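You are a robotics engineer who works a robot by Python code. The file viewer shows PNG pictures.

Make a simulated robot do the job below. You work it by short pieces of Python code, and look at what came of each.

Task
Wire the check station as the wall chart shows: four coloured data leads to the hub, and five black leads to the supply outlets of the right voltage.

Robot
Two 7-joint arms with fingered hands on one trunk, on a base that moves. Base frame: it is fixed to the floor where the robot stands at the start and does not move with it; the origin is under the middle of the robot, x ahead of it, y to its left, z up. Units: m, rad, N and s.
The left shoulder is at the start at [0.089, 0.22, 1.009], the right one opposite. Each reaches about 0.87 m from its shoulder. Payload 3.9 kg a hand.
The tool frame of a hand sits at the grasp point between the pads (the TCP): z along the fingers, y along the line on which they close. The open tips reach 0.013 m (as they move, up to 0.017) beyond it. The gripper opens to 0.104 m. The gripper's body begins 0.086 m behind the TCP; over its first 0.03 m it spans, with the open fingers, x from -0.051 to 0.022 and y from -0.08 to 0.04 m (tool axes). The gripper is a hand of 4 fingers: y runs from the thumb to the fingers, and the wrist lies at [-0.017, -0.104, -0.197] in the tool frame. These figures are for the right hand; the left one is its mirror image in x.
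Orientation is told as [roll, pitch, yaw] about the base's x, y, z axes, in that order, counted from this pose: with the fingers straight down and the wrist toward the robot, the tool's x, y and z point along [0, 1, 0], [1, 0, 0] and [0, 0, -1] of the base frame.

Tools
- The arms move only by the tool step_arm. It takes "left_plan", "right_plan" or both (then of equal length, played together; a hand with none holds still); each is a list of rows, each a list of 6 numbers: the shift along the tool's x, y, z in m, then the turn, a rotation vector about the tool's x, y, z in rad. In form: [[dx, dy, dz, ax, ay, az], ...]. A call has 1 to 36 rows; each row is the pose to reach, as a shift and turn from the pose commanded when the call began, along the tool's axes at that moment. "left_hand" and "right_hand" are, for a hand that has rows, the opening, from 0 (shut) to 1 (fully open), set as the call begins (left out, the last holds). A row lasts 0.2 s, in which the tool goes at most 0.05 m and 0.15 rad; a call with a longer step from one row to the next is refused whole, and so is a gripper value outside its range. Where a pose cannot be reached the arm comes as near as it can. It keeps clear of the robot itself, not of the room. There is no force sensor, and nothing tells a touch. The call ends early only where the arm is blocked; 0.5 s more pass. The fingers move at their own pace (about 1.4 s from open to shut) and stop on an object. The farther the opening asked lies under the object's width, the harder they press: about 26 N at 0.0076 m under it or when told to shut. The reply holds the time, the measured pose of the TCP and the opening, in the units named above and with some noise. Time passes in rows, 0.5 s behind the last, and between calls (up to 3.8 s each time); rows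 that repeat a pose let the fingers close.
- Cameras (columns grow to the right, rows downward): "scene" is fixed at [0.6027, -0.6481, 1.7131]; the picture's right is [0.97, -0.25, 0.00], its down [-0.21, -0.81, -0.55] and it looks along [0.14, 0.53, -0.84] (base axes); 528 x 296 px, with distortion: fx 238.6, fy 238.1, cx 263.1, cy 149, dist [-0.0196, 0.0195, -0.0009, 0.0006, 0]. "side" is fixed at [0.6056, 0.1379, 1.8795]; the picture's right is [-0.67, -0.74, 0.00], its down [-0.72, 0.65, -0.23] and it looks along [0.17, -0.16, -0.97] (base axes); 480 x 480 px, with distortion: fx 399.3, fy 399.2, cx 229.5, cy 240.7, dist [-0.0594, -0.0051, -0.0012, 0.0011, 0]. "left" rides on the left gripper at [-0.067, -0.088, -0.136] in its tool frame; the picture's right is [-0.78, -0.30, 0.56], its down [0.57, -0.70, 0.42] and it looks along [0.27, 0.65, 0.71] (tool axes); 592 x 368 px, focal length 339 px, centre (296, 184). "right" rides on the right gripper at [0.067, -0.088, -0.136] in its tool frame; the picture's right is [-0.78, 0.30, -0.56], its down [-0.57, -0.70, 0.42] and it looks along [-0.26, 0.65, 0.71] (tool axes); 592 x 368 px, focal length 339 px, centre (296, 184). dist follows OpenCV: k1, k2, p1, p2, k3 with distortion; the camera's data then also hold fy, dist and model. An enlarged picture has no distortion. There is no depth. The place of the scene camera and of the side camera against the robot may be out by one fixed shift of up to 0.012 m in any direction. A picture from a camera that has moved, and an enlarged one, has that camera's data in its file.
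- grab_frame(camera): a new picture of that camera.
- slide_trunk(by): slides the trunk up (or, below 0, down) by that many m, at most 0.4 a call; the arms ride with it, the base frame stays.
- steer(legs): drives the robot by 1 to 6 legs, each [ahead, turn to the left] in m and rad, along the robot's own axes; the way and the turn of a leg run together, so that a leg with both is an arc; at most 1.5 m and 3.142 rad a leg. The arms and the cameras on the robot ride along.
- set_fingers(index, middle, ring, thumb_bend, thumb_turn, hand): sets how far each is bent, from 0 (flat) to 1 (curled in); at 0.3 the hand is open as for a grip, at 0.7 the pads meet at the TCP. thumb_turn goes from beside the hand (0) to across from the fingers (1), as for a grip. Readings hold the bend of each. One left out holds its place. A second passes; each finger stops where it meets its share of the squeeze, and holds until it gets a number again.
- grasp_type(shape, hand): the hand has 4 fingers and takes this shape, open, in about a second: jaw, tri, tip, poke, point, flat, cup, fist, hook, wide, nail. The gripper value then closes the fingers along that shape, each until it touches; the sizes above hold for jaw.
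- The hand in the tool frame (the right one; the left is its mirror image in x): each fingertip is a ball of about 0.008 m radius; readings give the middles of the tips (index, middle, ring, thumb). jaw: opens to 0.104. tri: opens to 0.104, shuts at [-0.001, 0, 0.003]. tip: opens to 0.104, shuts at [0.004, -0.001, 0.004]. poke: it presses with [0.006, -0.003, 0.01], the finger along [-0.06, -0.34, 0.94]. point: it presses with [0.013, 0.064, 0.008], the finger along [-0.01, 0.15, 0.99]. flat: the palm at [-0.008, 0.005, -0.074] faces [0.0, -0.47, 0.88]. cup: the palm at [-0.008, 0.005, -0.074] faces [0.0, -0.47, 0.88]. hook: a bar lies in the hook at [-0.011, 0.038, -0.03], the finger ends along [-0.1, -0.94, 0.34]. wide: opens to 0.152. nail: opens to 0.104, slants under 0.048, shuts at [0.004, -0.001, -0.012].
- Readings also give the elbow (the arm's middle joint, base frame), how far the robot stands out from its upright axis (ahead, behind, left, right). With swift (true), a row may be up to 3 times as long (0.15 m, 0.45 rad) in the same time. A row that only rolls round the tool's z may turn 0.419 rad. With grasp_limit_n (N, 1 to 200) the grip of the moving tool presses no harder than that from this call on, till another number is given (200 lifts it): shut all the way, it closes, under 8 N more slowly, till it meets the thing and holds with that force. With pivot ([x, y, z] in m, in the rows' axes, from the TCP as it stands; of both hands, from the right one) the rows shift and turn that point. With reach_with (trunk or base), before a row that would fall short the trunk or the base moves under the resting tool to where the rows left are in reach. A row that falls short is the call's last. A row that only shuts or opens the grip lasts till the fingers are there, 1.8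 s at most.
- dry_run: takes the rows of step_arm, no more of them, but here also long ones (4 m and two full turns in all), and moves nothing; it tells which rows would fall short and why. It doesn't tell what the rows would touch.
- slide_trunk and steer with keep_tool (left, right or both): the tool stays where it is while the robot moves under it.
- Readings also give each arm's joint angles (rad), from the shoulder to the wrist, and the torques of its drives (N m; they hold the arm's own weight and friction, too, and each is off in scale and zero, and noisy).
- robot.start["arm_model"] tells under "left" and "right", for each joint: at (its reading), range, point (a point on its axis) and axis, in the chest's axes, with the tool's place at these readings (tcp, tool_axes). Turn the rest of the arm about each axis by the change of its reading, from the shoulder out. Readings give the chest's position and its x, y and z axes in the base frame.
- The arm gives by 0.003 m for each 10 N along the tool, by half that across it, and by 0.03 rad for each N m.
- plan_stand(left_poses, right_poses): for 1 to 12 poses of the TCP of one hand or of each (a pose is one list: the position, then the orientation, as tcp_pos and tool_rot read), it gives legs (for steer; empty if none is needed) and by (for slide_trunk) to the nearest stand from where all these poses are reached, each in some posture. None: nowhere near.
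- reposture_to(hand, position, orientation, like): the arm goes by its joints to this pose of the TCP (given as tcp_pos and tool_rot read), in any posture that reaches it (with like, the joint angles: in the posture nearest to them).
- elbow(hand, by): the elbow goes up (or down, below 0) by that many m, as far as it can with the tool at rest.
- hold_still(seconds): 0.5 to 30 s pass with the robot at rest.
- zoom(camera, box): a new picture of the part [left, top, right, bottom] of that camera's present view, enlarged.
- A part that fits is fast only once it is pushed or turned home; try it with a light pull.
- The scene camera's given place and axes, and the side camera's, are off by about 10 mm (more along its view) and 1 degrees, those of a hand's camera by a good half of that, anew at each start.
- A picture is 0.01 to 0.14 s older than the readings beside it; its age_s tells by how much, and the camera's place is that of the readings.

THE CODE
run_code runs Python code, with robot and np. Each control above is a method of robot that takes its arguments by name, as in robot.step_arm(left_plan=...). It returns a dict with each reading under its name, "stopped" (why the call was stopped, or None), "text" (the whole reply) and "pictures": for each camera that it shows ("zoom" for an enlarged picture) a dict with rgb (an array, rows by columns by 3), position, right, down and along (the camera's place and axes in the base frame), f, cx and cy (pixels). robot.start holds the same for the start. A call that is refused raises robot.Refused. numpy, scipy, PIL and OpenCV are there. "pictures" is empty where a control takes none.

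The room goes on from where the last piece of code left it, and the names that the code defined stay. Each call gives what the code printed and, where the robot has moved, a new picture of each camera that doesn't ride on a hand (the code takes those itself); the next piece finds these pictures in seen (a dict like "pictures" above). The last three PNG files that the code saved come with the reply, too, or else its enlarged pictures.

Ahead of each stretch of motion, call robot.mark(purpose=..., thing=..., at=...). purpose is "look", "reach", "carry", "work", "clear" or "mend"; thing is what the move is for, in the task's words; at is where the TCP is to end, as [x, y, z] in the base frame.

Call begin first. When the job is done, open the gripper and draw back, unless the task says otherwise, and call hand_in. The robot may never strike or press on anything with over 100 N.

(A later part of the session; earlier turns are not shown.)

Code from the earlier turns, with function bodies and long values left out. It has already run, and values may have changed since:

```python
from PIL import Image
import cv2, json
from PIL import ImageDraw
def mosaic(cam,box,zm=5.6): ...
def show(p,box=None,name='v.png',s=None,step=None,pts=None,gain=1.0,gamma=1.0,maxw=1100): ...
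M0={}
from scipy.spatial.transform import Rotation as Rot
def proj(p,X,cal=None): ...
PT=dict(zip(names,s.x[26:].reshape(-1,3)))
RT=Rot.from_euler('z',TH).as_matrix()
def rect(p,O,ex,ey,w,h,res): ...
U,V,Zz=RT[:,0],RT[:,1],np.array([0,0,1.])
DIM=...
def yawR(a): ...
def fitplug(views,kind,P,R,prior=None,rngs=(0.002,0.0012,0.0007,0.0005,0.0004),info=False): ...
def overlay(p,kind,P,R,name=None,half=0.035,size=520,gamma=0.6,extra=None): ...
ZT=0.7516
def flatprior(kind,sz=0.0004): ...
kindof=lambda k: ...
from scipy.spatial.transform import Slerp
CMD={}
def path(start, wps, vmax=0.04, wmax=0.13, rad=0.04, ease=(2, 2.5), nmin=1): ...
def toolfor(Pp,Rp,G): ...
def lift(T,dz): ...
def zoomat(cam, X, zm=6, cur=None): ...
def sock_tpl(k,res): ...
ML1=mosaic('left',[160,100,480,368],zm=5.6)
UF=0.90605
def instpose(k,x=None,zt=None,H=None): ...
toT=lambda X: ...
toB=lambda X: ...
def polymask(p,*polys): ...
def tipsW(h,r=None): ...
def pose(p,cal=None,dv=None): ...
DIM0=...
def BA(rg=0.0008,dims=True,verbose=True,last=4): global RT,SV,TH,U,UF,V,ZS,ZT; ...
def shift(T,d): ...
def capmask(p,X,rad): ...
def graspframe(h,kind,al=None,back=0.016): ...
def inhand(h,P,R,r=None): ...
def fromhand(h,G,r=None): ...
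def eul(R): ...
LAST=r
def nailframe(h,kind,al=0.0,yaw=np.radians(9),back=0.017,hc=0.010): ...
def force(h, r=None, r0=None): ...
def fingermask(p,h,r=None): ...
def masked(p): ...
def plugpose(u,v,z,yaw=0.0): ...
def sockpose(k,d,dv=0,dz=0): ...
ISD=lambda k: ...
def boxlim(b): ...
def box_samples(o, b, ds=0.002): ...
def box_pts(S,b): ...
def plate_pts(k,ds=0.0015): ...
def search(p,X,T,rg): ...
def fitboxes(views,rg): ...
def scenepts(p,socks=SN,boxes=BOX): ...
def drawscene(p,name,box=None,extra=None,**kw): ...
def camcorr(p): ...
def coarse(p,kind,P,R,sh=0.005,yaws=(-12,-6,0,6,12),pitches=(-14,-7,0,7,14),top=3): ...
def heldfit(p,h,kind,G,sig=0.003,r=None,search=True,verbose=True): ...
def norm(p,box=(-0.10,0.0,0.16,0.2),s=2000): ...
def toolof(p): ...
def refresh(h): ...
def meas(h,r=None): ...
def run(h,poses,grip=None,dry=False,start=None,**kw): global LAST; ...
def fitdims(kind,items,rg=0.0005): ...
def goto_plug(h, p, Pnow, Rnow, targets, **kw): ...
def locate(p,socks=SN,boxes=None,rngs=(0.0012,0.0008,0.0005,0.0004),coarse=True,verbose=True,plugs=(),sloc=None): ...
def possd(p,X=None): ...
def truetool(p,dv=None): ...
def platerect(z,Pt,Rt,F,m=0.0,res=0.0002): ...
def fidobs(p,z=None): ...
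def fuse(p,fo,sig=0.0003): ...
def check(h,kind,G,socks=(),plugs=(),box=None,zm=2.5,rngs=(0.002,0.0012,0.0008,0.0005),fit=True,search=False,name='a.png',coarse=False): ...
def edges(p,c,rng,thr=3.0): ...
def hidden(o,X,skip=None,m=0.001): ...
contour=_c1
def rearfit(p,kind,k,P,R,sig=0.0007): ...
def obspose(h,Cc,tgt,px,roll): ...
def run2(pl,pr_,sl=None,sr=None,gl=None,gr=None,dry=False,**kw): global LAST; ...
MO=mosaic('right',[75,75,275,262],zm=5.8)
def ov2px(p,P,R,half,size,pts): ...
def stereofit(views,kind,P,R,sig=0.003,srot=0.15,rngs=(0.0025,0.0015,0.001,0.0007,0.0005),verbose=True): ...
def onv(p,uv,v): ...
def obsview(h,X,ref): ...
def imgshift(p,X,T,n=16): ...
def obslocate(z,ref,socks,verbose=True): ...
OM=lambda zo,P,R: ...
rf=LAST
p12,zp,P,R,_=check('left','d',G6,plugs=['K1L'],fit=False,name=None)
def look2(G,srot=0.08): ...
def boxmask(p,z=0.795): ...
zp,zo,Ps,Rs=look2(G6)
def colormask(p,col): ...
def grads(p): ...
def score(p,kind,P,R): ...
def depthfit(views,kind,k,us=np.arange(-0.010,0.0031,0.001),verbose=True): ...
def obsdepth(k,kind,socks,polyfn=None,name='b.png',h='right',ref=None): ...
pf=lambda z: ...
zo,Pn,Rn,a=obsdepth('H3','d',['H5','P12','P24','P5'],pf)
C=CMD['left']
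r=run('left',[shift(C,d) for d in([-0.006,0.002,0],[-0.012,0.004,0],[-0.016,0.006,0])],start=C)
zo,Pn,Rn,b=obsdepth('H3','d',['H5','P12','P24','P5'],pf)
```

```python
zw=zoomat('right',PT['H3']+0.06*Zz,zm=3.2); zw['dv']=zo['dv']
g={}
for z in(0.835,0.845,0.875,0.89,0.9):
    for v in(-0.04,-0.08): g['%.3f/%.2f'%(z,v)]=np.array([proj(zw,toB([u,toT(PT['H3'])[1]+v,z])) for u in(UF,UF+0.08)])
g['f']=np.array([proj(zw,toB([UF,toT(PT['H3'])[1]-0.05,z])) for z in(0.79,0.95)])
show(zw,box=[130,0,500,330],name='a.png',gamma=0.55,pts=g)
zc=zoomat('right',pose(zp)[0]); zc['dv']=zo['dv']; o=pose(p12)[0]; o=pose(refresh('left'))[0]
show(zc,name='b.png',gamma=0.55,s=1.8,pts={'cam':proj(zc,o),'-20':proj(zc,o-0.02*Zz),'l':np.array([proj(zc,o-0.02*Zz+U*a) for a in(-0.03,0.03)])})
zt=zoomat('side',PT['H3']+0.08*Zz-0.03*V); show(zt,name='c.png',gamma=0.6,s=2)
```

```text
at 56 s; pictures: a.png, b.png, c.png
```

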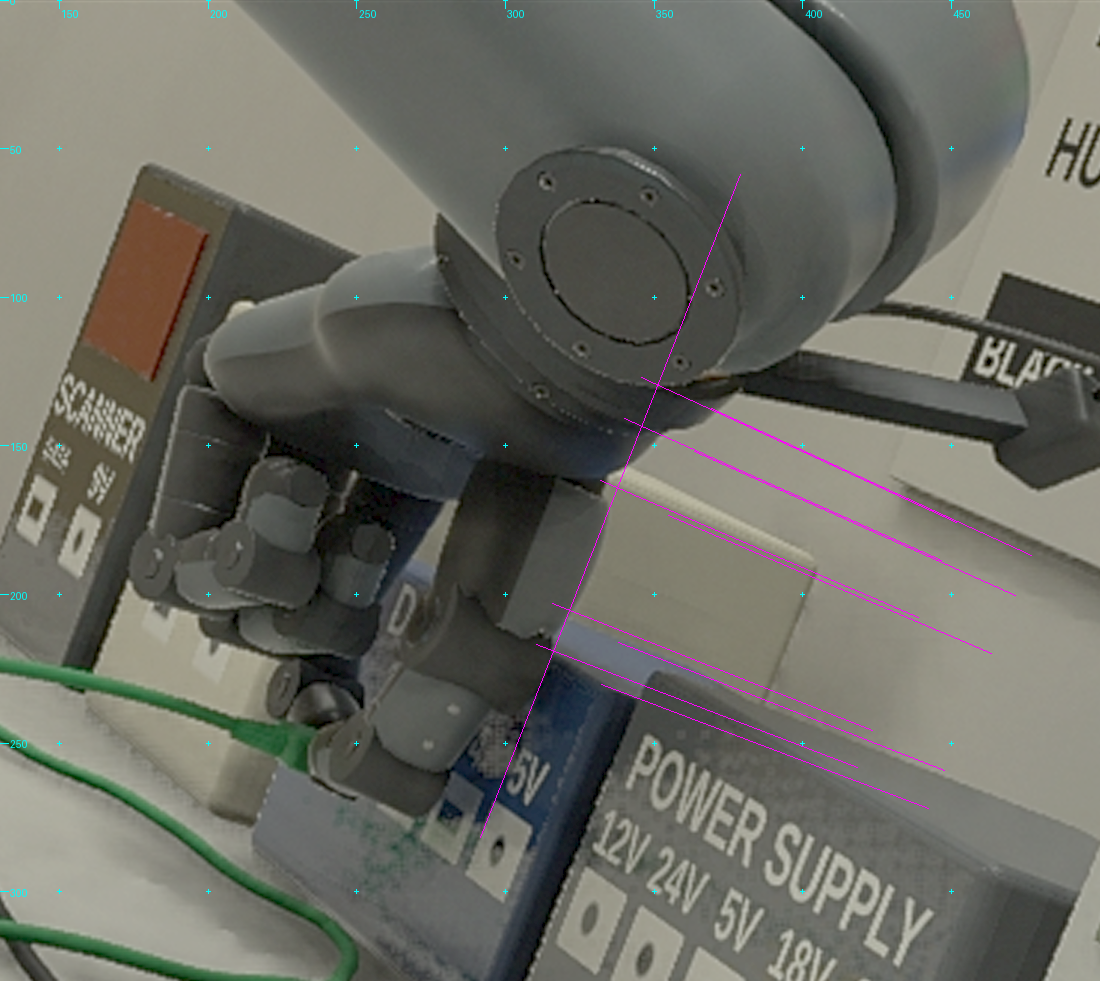

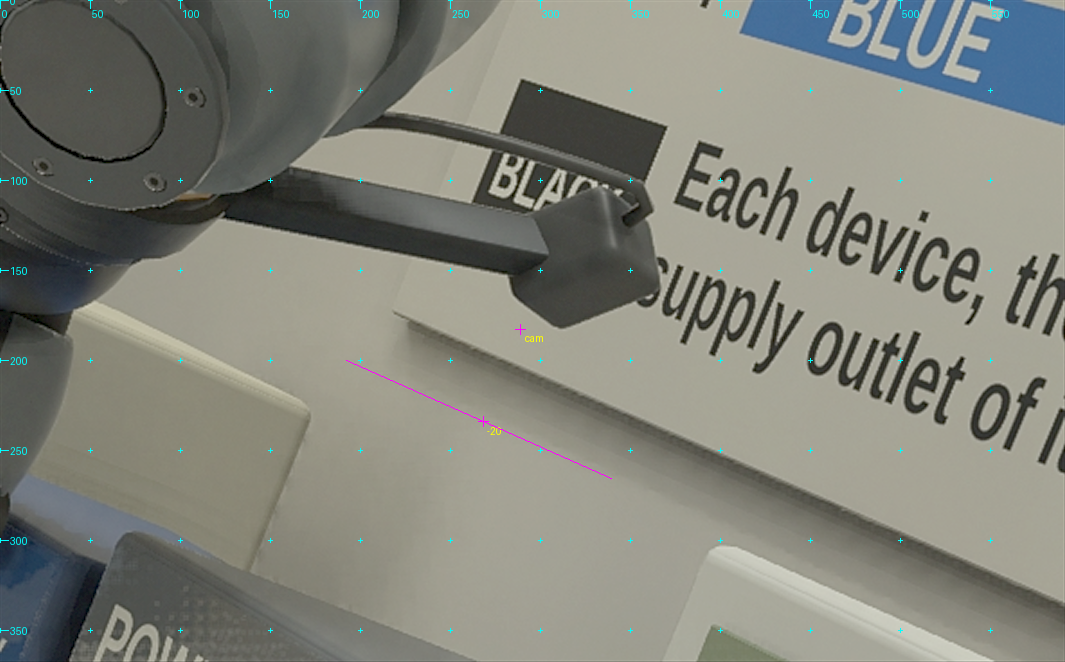

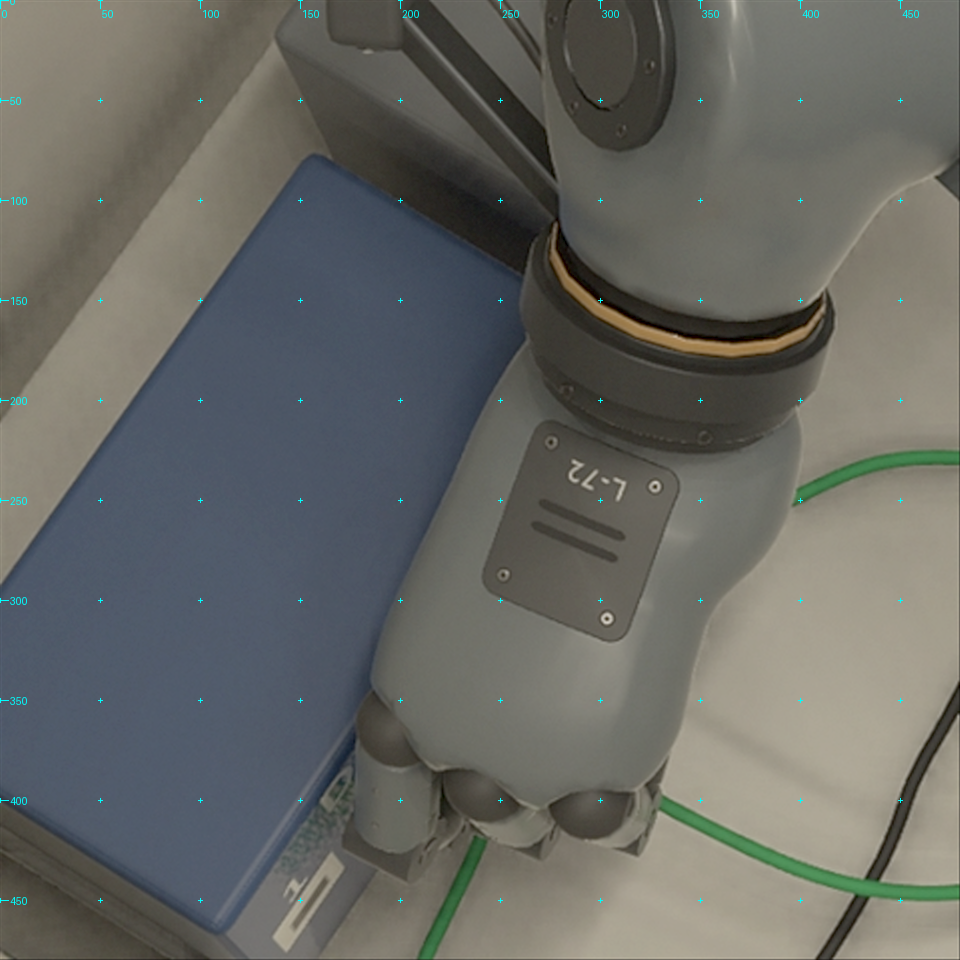

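```python
DIM0['k']=np.array([28,12,11,2.1,9,5.5,5.5,10,3.7,2.7,2,1.2])*1e-3; DIM['k']=DIM0['k'].copy()
it=[(ML1,*instpose('K1R'))]+[(M0['left'],*instpose(k)) for k in('K4L','K2L','K1L','K5L')]+[(M0['right'],*instpose(k)) for k in('K1R','K3R')]
MO['mask'][:]=False
it.append((MO,*instpose('K1R')))
for rg in(0.001,0.0006,0.0004): it=fitdims('k',it,rg)
Image.fromarray(np.hstack([overlay(it[i][0],'k',*it[i][1:],half=0.026,size=550) for i in(0,-1)])).save('a.png')
print(toT(it[0][1]),toT(it[-1][1]))
def topview(name='b.png',cam='side',zm=2.5):
    p=mosaic(cam,[90,80,390,420] if cam=='side' else [185,75,385,265],zm=zm)
    im=rect(p,toB([1.0,0.25,0.755]),-V,-U,1.05,0.55,0.001); im=((im/255.)**0.7*255).astype(np.uint8); I=Image.fromarray(im); d=ImageDraw.Draw(I)
    for v in np.arange(0.2,-0.8,-0.1): d.text(((0.25-v)*1000-8,2),'%.1f'%v,fill=(0,255,255)); d.line([(0.25-v)*1000,14,(0.25-v)*1000,22],fill=(0,255,255))
    for u in np.arange(0.9,0.45,-0.1): d.text((10,(1-u)*1000-5),'%.1f'%u,fill=(0,255,255)); d.line([0,(1-u)*1000,8,(1-u)*1000],fill=(0,255,255))
    if name: I.save(name)
    return np.array(I)
def tops(name='b.png'): Image.fromarray(np.vstack([topview(None,'side'),topview(None,'scene',zm=3.5)])).save(name)
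tops()
```

```text
k [27.85 11.88 11.04  2.16  9.1   5.36  5.5   9.99  3.73  2.62  1.67  0.99] 0.2573192008246389
k [27.85 11.91 10.89  2.13  9.14  5.36  5.5   9.99  3.74  2.63  1.61  1.04] 0.221716060129025
k [27.86 11.92 10.85  2.11  9.15  5.36  5.5   9.99  3.74  2.64  1.59  1.07] 0.20066188909442526
[ 0.8142 -0.5643  0.7555] [ 0.8147 -0.5629  0.7555]
at 56 s; pictures: a.png, b.png
```

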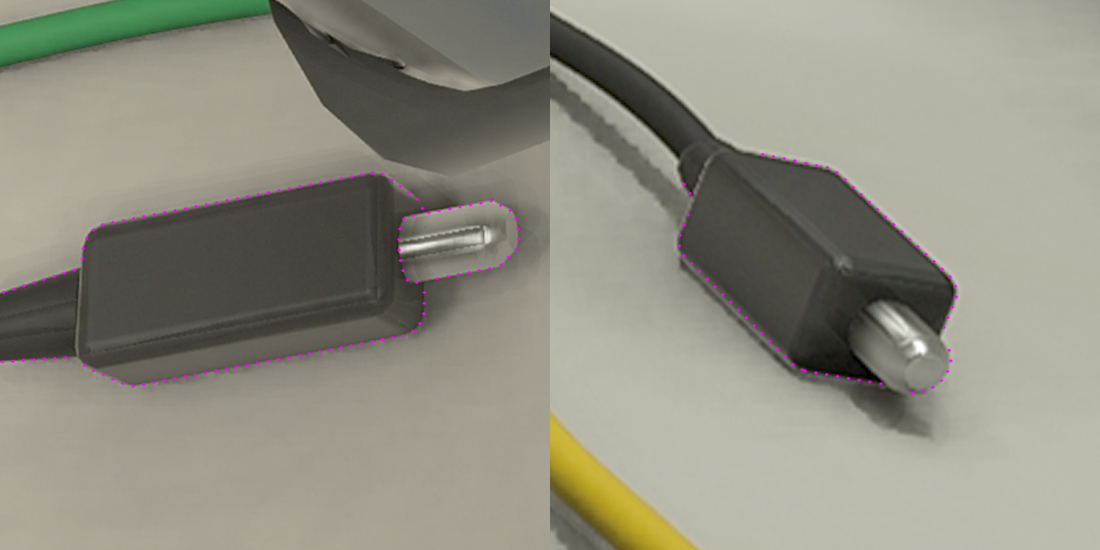

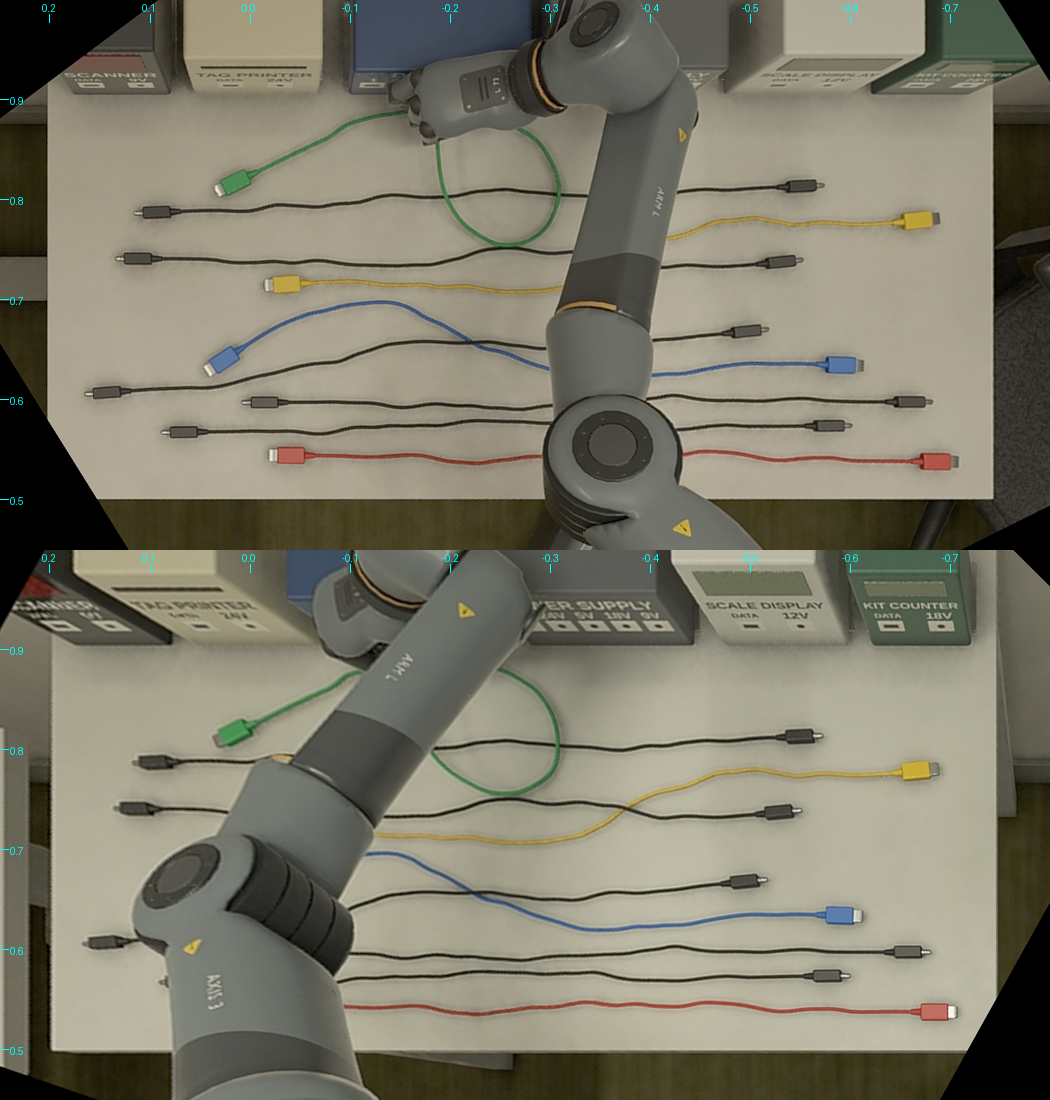

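```python
DIM['k']=np.array([28,12,11,2.1,9.1,5.4,5.4,10,3.73,2.65,1.6,1.07])*1e-3
r1=LAST
C=CMD['left']; r=run('left',[shift(C,[0.0035,-0.001,0.0]),shift(C,[0.0035,-0.001,0.002]),shift(C,[0.0035,-0.001,0.0045])],start=C,grip=0,grasp_limit_n=7); print('force',force('left',r,rf),r['left_fingertips'])
pf=lambda z: polymask(z,ov2px(z,PT['H3'],RT,0.04,1000,[(330,540),(330,410),(385,330),(470,300),(570,200),(1000,200),(1000,1000),(600,750)]))
zo=zoomat('right',PT['H3']-0.01*Zz); obslocate(zo,MO,['H5','P12','P24','P5'],verbose=False); pf(zo)
Pn,Rn=depthfit([zo],'d','H3',us=np.arange(-0.003,0.002,0.001)); overlay(zo,'d',Pn,Rn,half=0.04,size=1000,name='b.png');
```

```text
[left] rows 3 stopped None t 57.0 err(uvz) mm [ 0.5 -0.1 -2.6] rot mrad [-2.  4.  1.] w 0.0096 q [ 0.39  1.   -0.58  1.    0.56 -1.58  2.2 ]
force [-5.7 -1.2  4.1] [[-0.0081, 0.0111, -0.0108], [0.0104, -0.0022, -0.0566], [0.0303, -0.0051, -0.0646], [0.0013, -0.0158, -0.0128]]
 depth fit: shoulder [-0.4  0.   0.6] [-0.2  4.6  0.2] 42 0.93 [ 0.6  0.5  0.3 21.6 10.1 29.2] score 1.25
at 57 s; pictures: scene, side, b.png
```

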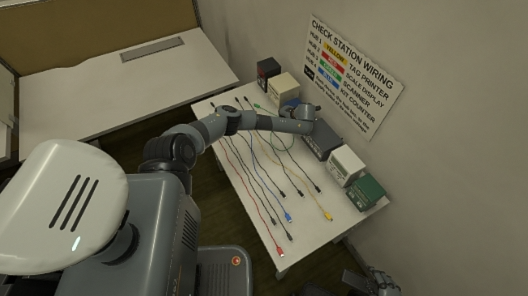

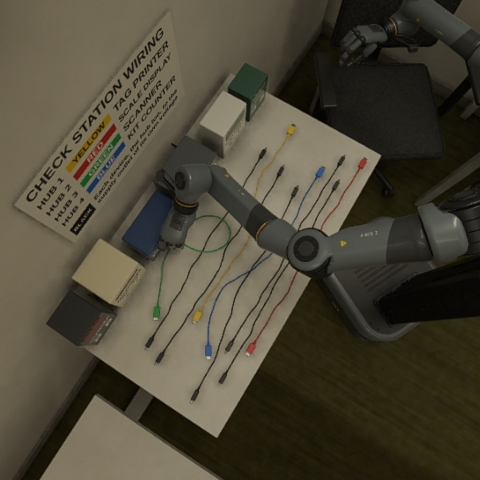

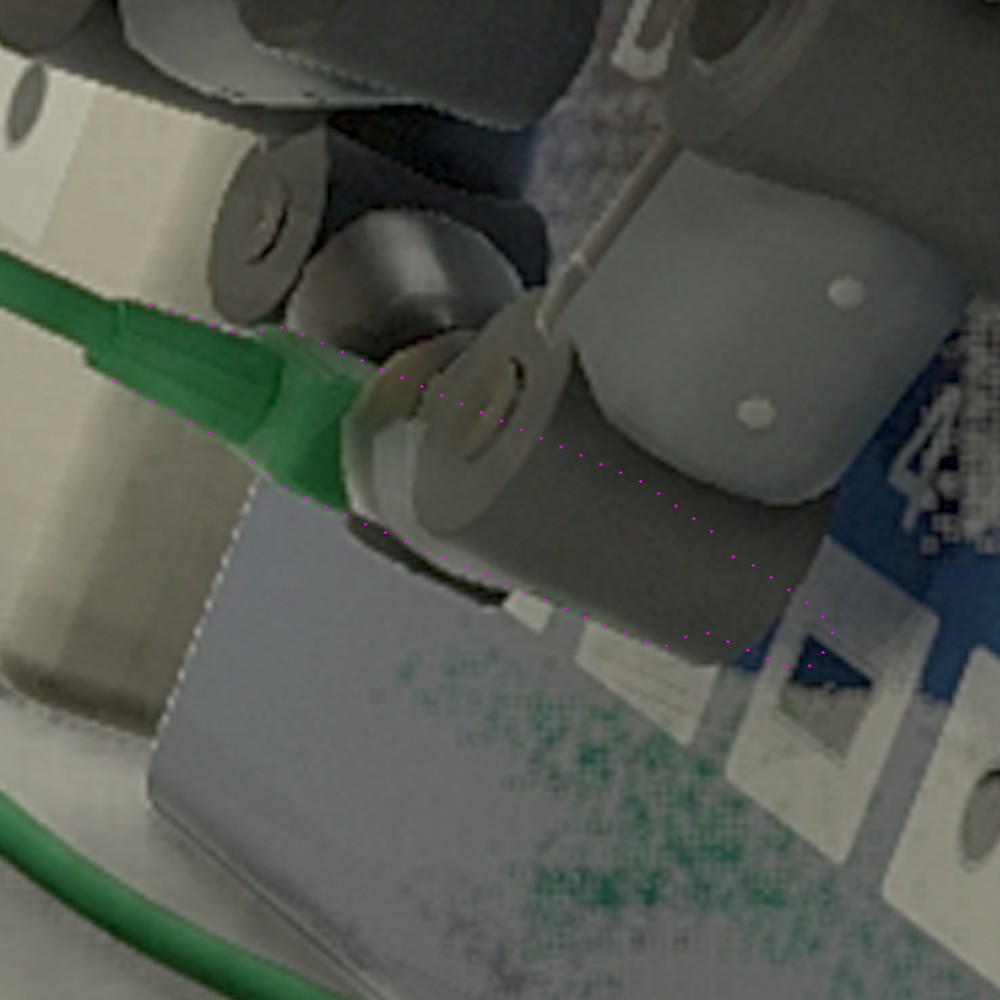

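```python
def nailframe(h,kind,al=0.0,yaw=np.radians(9),back=0.020):
    sg=1 if h=='right' else -1; foot=np.array([sg*0.0035,-0.0015,-0.0035])+OFF[h]   # where the table meets the nails
    g=np.array([sg*np.sin(yaw),np.cos(yaw),0]); z=np.array([0,0,1.]); e=np.cross(g,z)*sg
    d=np.cos(al)*e+np.sin(al)*z; n=np.sin(al)*e-np.cos(al)*z; Rp=np.array([d,np.cross(n,d),n]).T
    return foot+(back-0.008*np.sin(al))*d+(DIM[kind][2]/2-0.0055*np.sin(al))*n,Rp
OFF={'left':np.zeros(3),'right':np.zeros(3)}
def tablefit(k,P,R,cams=('side','scene'),search=True,name=None):
    kind=kindof(k); zs=[zoomat(c,P-0.012*R[:,0]) for c in cams]
    if search:
        s,P,R=coarse(zs[0],kind,P,R,sh=0.008,yaws=(-12,-8,-4,0,4,8,12),pitches=(0,))[0]; o=pose(zs[0])[0]; P=o+(P-o)*(ZT+DIM[kind][2]/2-o[2])/(P[2]-o[2])
    P,R,inf=fitplug(zs,kind,P,R,flatprior(kind),rngs=(0.002,0.0012,0.0008,0.0006),info=True); print(k,'on table',toT(P),eul(R),inf['n'],'/',inf['tot'],'inl %.2f'%inf['inl'])
    if name: Image.fromarray(np.hstack([overlay(z,kind,P,R,half=0.045,size=450) for z in zs])).save(name)
    return np.array([P[0],P[1],ZT+DIM[kind][2]/2]),yawR(np.arctan2(R[1,0],R[0,0]))
PY=tablefit('YR',*instpose('YR'),name='b.png')
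A8=np.radians(8); G=nailframe('left','d',A8); Tg=toolfor(*PY,G)
robot.mark(purpose='clear',thing='green data lead',at=[float(v) for v in shift(CMD['left'],[-0.02,0,0.04])[0]])
C=CMD['left']; T0=shift(C,[0,0,-0.003])
r=run('left',[T0,T0]+path(T0,[shift(T0,[-0.003,0,0.015]),shift(T0,[-0.025,-0.005,0.045])],vmax=0.02,ease=(1.5,0.5)),start=C,grip=0.26)
robot.mark(purpose='reach',thing='yellow data lead',at=[float(v) for v in Tg[0]])
T1=meas('left'); mid=(toB([0.79,-0.45,0.86]),Slerp([0,1],Rot.from_matrix([T1[1],Tg[1]]))(0.65).as_matrix())
r=run('left',path(T1,[mid,lift(Tg,0.06),lift(Tg,0.022)],vmax=0.042,wmax=0.135,ease=(1,2.5)))
pl=r['pic']; show(pl,name='a.png',gamma=0.7,s=1.8)
```

```text
YR on table [ 0.7809 -0.6801  0.7543] [ -0.    0.1 -84.7] 131 / 185 inl 1.00
[left] rows 6 stopped None t 58.7 err(uvz) mm [-1.7 -0.   0.6] rot mrad [ 2. -0.  1.] w 0.0272 q [ 0.23  1.14 -0.48  1.32  0.63 -1.72  2.27]
[left] rows 15 stopped None t 62.3 err(uvz) mm [ 2.3 -2.3  1.5] rot mrad [-0. -1.  2.] w 0.0272 q [ 0.46  0.78 -1.03  1.74  0.15 -1.32  1.87]
at 62 s; pictures: scene, side, b.png, a.png
```

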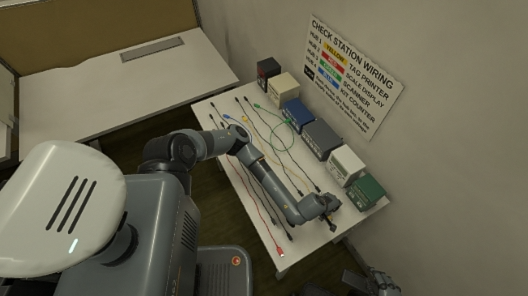

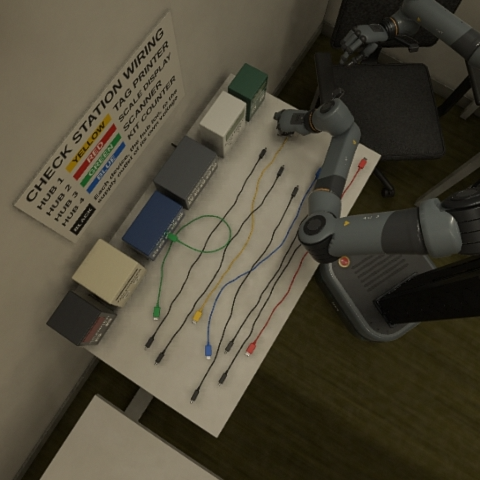

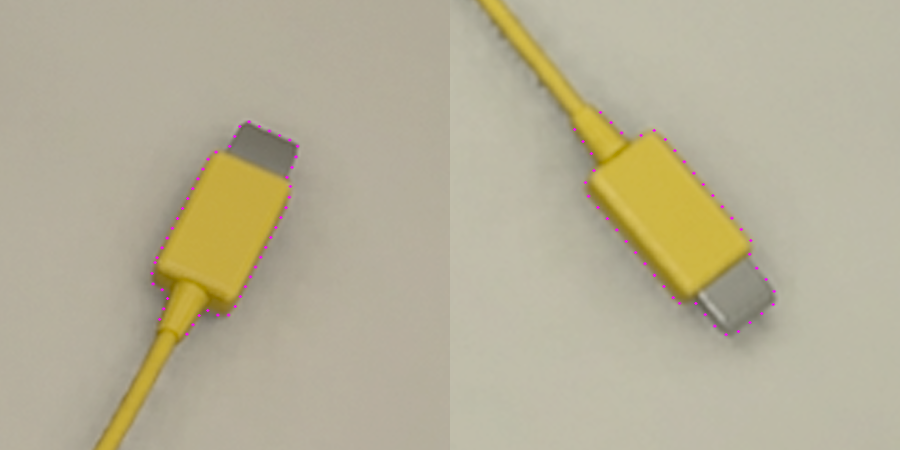

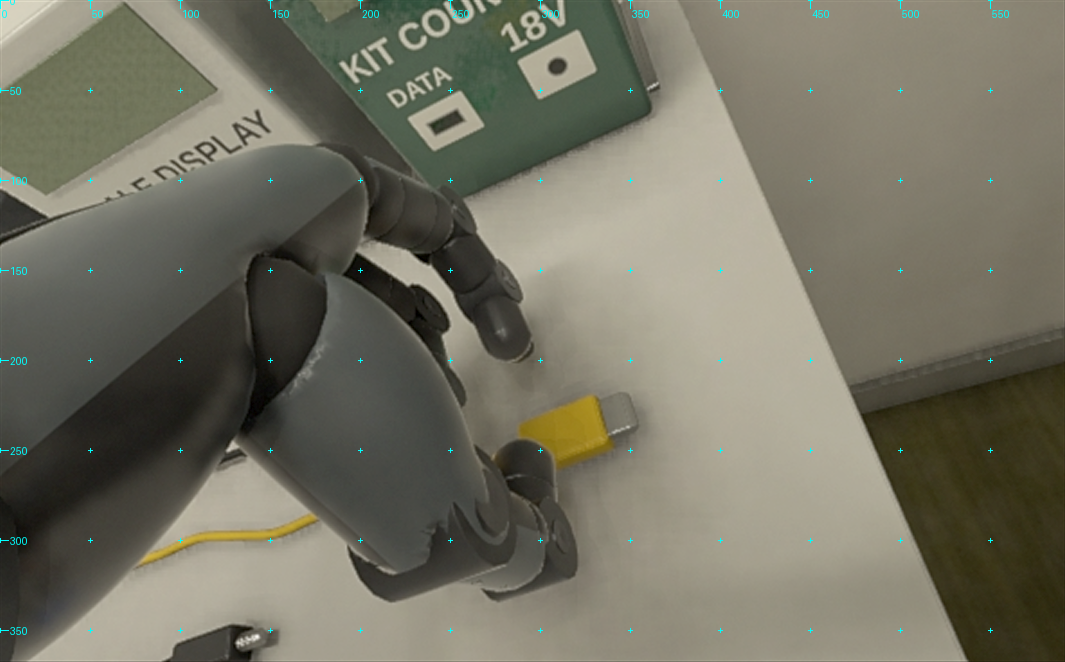

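```python
import inspect, time
names=[k for k,v in globals().items() if inspect.isfunction(v) and v.__globals__ is globals()]
p=mosaic('left',[100,0,592,368],zm=2.5); fingermask(p,'left')
show(p,name='a.png',gamma=0.7)
tops('b.png')
```

```text
at 62 s; pictures: a.png, b.png
```

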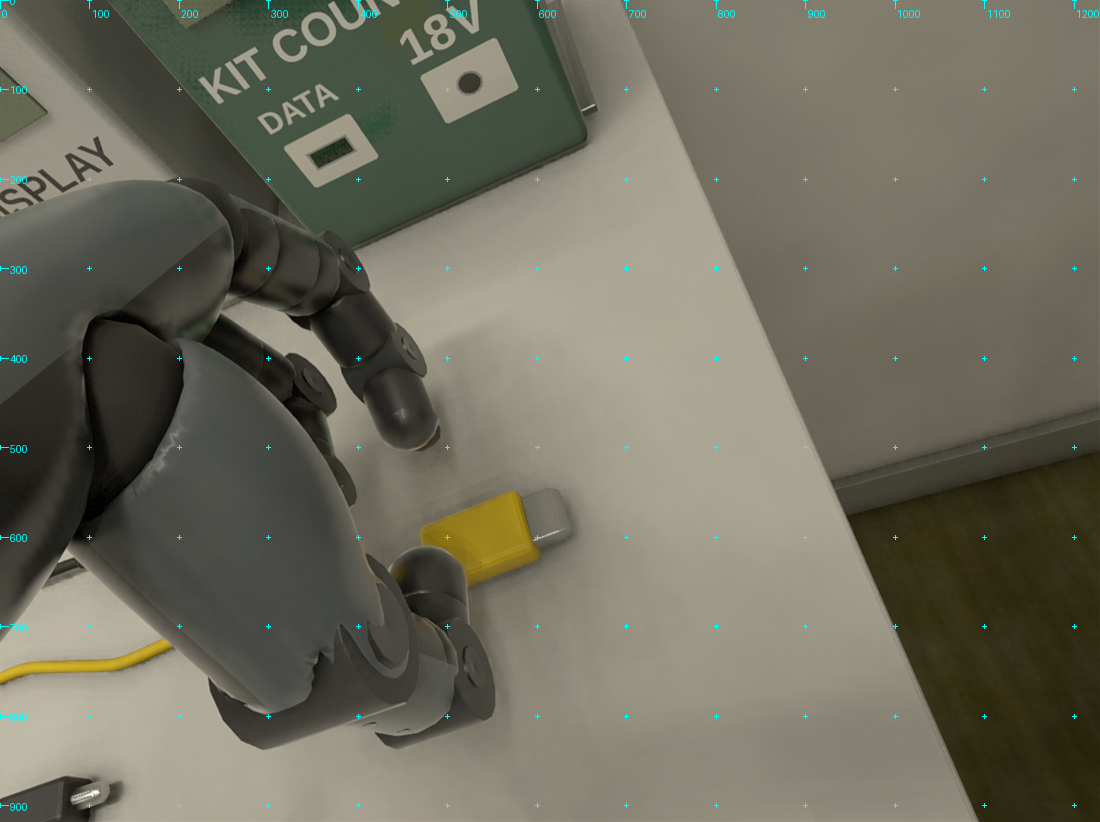

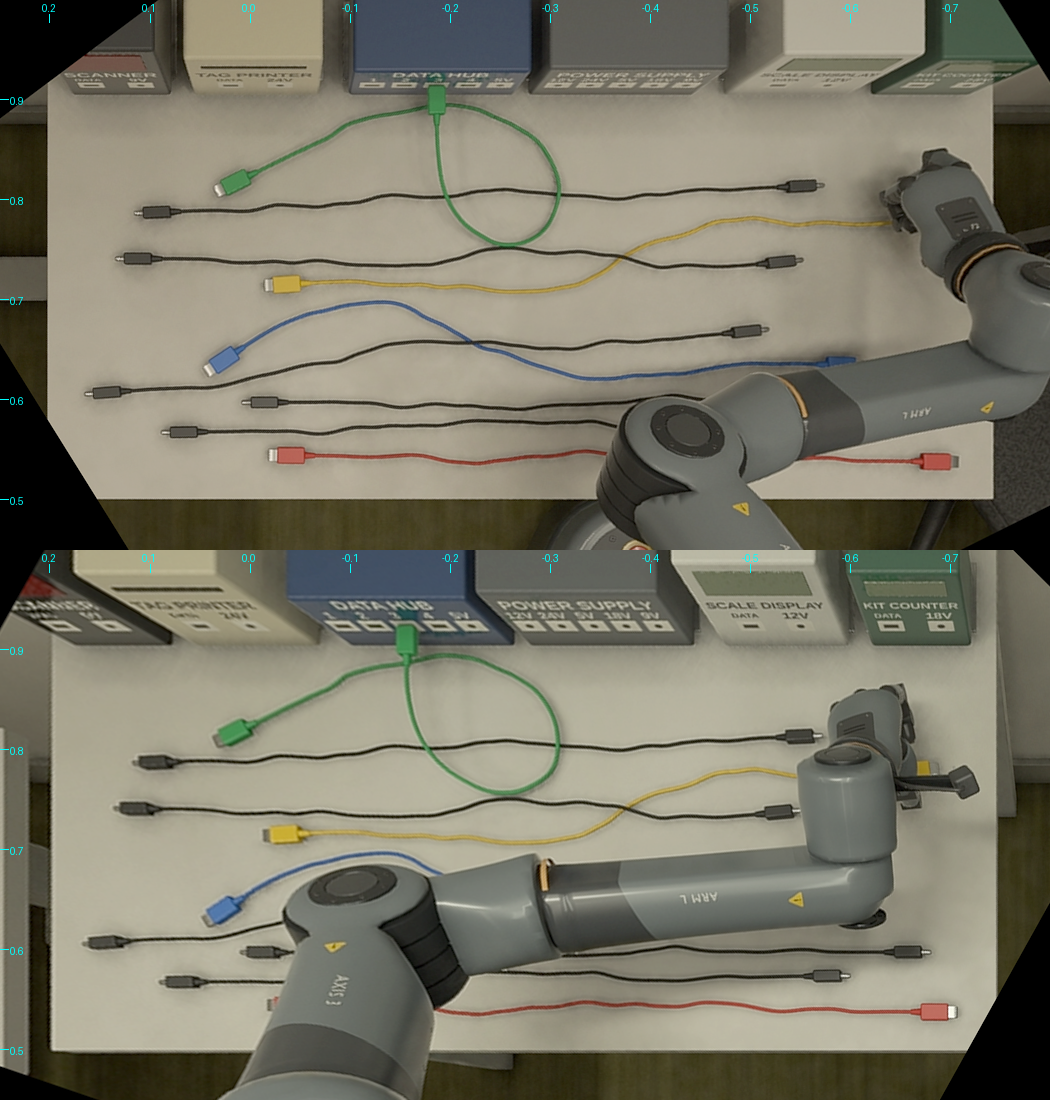

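```python
p=mosaic('left',[150,0,592,368],zm=2.5); fingermask(p,'left')
locate(p,socks=['CD','C18'],coarse=True,rngs=(0.002,0.0012,0.0008,0.0005))
t,Rc=camcorr(p)
zp=zoomat('left',PY[0]-0.01*PY[1][:,0],zm=5); zp['dv']=p['dv']; fingermask(zp,'left')
s,P,R=coarse(zp,'d',*PY,yaws=(-6,-3,0,3,6),pitches=(0,))[0]
P,R,inf=fitplug([zp],'d',P,R,flatprior('d',0.002),rngs=(0.0015,0.001,0.0006,0.0004),info=True)
print(toT(P),eul(R),inf); print('prior',toT(PY[0]),eul(PY[1]))
print('read',toT(Rc.T@(P-t)))
Pt,Rt=truetool(p); print('true tool',toT(Pt),'read',toT(meas('left')[0]),'Tg',toT(Tg[0]))
overlay(zp,'d',P,R,'a.png',half=0.03,size=700)
drawscene(p,'b.png')
```

```text
coarse [('CD', 0.99), ('C18', 0.99)] [ 0.6  0.1  0.  -0.3  1.  -0.2]
 locate n 182 med 0.25 dv [ 0.6  0.2  0.3 -0.2  0.5 -1.2] sd [0.6 0.6 0.3 2.3 2.2 1.6] | at plug (uvz) [0.27 0.24 0.33]
[ 0.7808 -0.6798  0.7546] [ -0.   -0.2 -84.9] {'n': 171, 'tot': 239, 'inl': 0.9649122807017544, 'med': 0.2742149488127076, 'sd': array([0.0002, 0.0001, 0.0004, 0.0097, 0.0083, 0.005 ])}
prior [ 0.7809 -0.6801  0.7546] [  0.    0.  -84.7]
read [ 0.7808 -0.6793  0.7552]
true tool [ 0.7821 -0.6608  0.7697] read [ 0.7821 -0.6603  0.7704] Tg [ 0.7798 -0.658   0.7469]
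at 62 s; pictures: a.png, b.png
```

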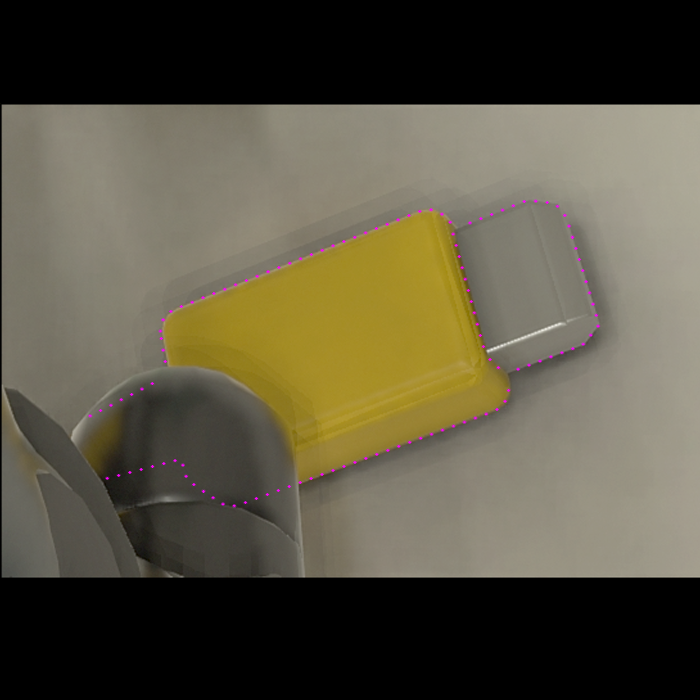

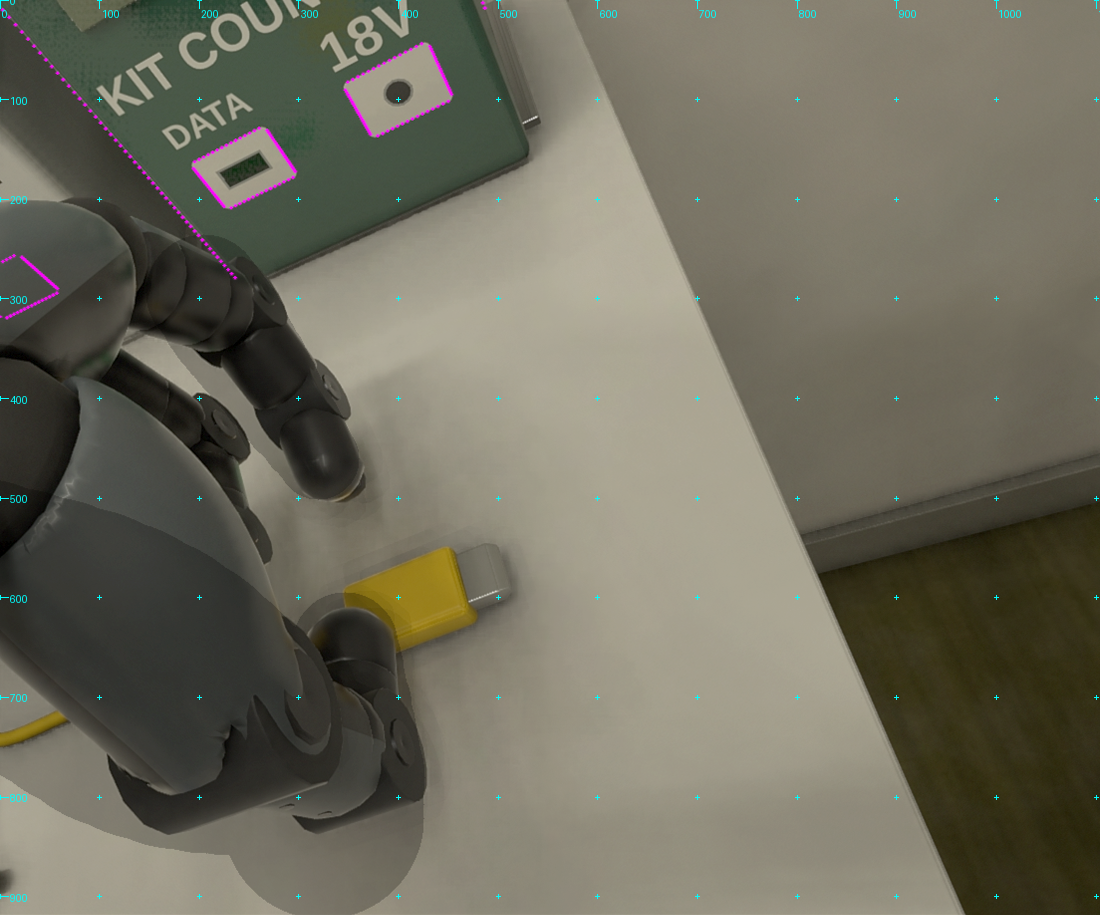

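```python
Pr=Rc.T@(P-t); Rr=yawR(np.arctan2((Rc.T@R)[1,0],(Rc.T@R)[0,0]))
Tg=toolfor(Pr,Rr,G); r0=LAST
robot.mark(purpose='reach',thing='yellow data lead',at=[float(x) for x in Tg[0]])
r=run('left',path(meas('left'),[lift(Tg,-0.0025)],vmax=0.01,ease=(1,2)))
print(force('left',r,r0)); print(toT(tipsW('left')))
z=zoomat('left',Pr-0.015*Rr[:,0],zm=3); show(z,name='a.png',gamma=0.6,maxw=900)
```

```text
[left] rows 5 stopped None t 63.3 err(uvz) mm [1.8 1.2 1.1] rot mrad [-2.  1. -1.] w 0.0275 q [ 0.43  0.76 -1.05  1.68  0.12 -1.26  1.88]
[-0.1 -0.7 -4.2]
[[ 0.8038 -0.6582  0.7593]
 [ 0.7741 -0.6396  0.7898]
 [ 0.7663 -0.6213  0.7961]
 [ 0.7607 -0.6606  0.7591]]
at 63 s; pictures: scene, side, a.png
```

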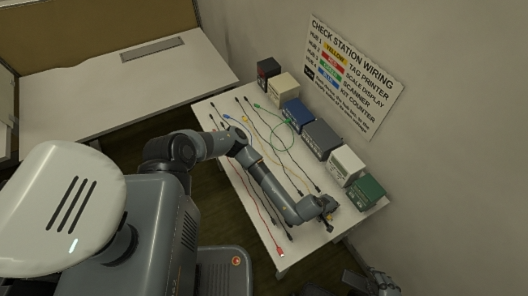

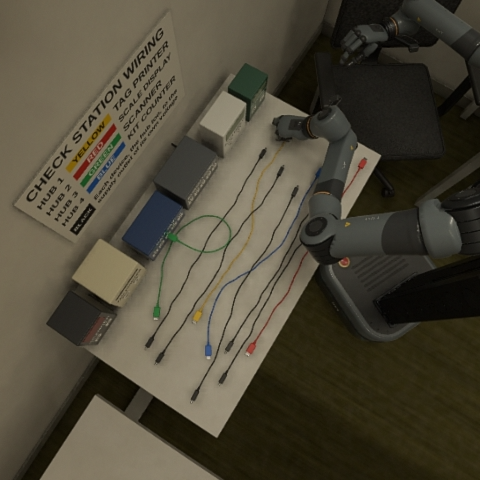

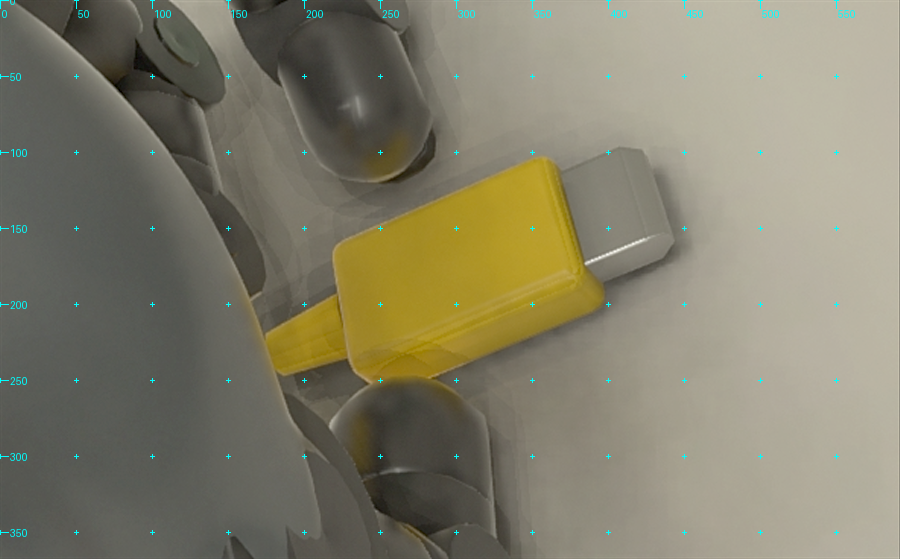

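```python
C=CMD['left']
r=run('left',[C],grip=0,start=C,grasp_limit_n=5)
print(toT(tipsW('left')))
robot.mark(purpose='carry',thing='yellow data lead',at=[float(x) for x in toolfor(*sockpose('H1',0.0),G)[0]])
r=run('left',[lift(C,d) for d in (0.004,0.011,0.019,0.027,0.034)],start=C)
p,zp,P,R,G1=check('left','d',G,socks=['CD','C18'],search=True,coarse=True)
print(G1[0])
```

```text
[left] rows 1 stopped None t 64.0 err(uvz) mm [0.5 1.5 1.7] rot mrad [-3.  1. -1.] w 0.0178 q [ 0.43  0.76 -1.05  1.68  0.12 -1.25  1.88]
[[ 0.7948 -0.6589  0.7592]
 [ 0.7728 -0.6393  0.7905]
 [ 0.765  -0.621   0.7968]
 [ 0.7633 -0.6598  0.7604]]
[left] rows 5 stopped None t 65.5 err(uvz) mm [ 0.4  0.2 -1.2] rot mrad [-3.  0. -1.] w 0.0123 q [ 0.44  0.8  -1.    1.77  0.15 -1.33  1.85]
 coarse [('CD', 0.99), ('C18', 0.99)] [-0.1  0.2  0.  -0.4 -0.1 -0.1]
 locate n 179 med 0.29 dv [ 0.   0.3  0.3 -0.  -0.9 -0.2] sd [0.5 0.6 0.3 2.3 2.  1.6] | at plug (uvz) [0.26 0.23 0.33]
 marker q 0.82 says uv shift [0.92 0.02]
 fused dv [-0.4 -0.3  0.3 -2.3  0.4  0.7] at plug sd [0.24 0.18 0.3 ]
 plug true [ 0.778  -0.6796  0.7853] [  5.1  -2.1 -90.9] n 165 / 231 inl 0.90 sd [ 0.2  0.2  0.4 29.   8.2  4.5] | shift in hand [ 0.7 -3.3 -0.2] [ 5.1 -2.2 -5.8] | read->true [ 0.1  0.4 -0.1]
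[-0.0226 -0.0079 -0.0043]
at 66 s; pictures: scene, side, a.png
```

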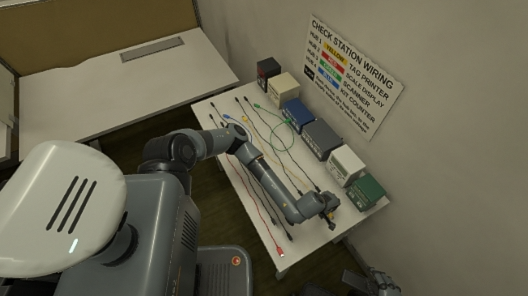

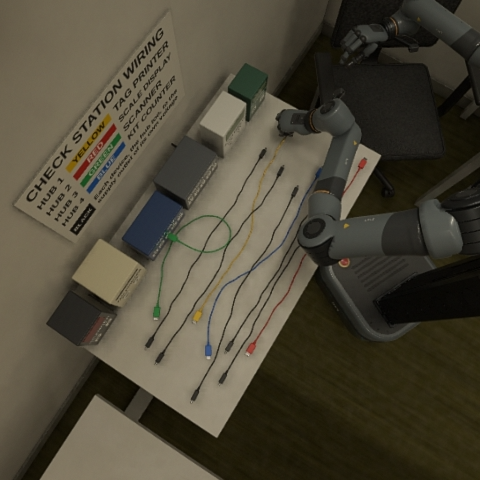

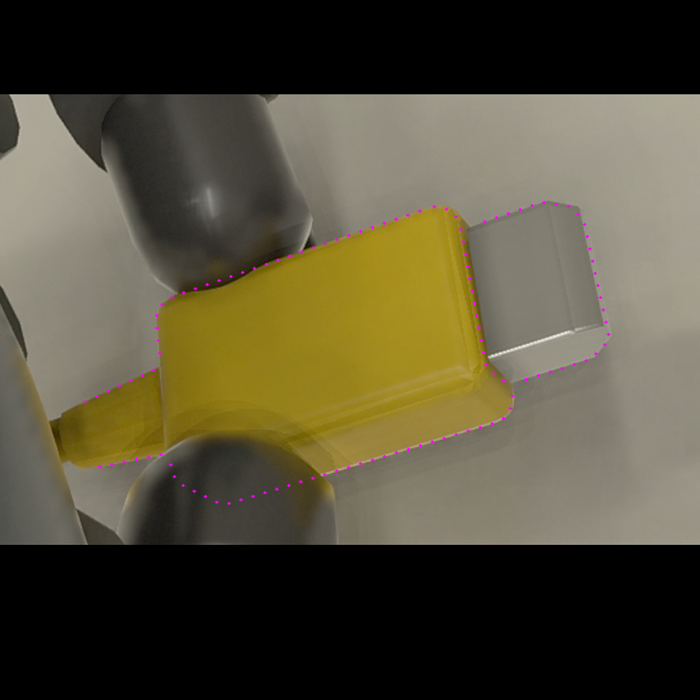

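```python
G=G1
T1=toolfor(*plugpose(0.765,-0.56,0.825,-70),G)
T2=toolfor(*plugpose(0.770,-0.22,0.835,-15),G)
T3=toolfor(*plugpose(0.790,-0.125,0.805,0),G)
T4=toolfor(*sockpose('H1',0.085),G)
ps=path(meas('left'),[T1,T2,T3,T4],vmax=0.036,rad=0.08)
d=run('left',ps,dry=True); print(len(ps),d['text'][:400])
```

```text
19 every row is in reach
left fingertips at the last pose, as now bent (base frame): [[0.797, 0.113, 0.794], [0.784, 0.093, 0.834], [0.768, 0.081, 0.84], [0.805, 0.084, 0.797]]
at 66 s; pictures: scene, side
```

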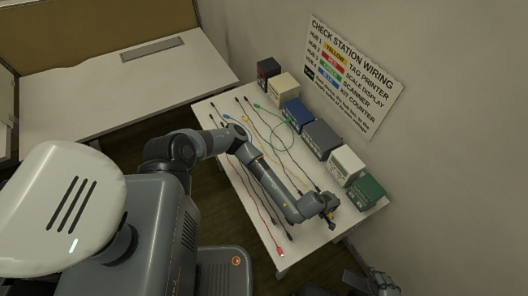

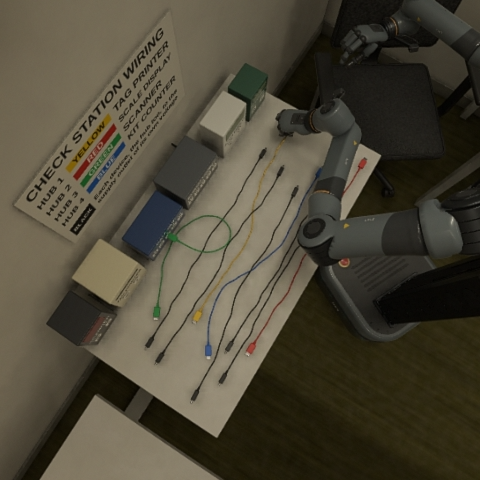

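```python
r=run('left',ps,grip=0,grasp_limit_n=14)
p,zp,P,R,G1=check('left','d',G,socks=['H1','H2','H4','H5','T24','TD'],search=True,coarse=True)
drawscene(p,'c.png'); tops('b.png')
```

```text
[left] rows 19 stopped None t 69.8 err(uvz) mm [-3.1  2.7 -0.1] rot mrad [ 2.  6. -4.] w 0.0102 q [-0.18  1.22 -0.22  1.44  0.77 -1.45  2.35]
 coarse [('H1', 0.98), ('H2', 0.87)] [-0.8 -0.1 -3.4  0.1 -0.2 -0.5]
 locate n 214 med 0.14 dv [ 0.9 -0.4 -0.4 -1.2 -1.1 -2.2] sd [0.3 0.3 0.3 1.7 1.7 1.5] | at plug (uvz) [0.08 0.11 0.34]
 marker q 0.91 says uv shift [-0.4   0.42]
 fused dv [ 0.7 -0.5 -0.3 -2.   0.3 -2.1] at plug sd [0.08 0.11 0.33]
 plug true [ 0.8185 -0.116   0.7895] [-6.1  1.4  1.5] n 166 / 231 inl 0.95 sd [ 0.2  0.2  0.5 25.1  7.2  4.7] | shift in hand [ 0.4  0.3 -0.2] [-6.2  1.   1.6] | read->true [ 0.9 -0.1  0. ]
at 70 s; pictures: scene, side, a.png, c.png, b.png
```

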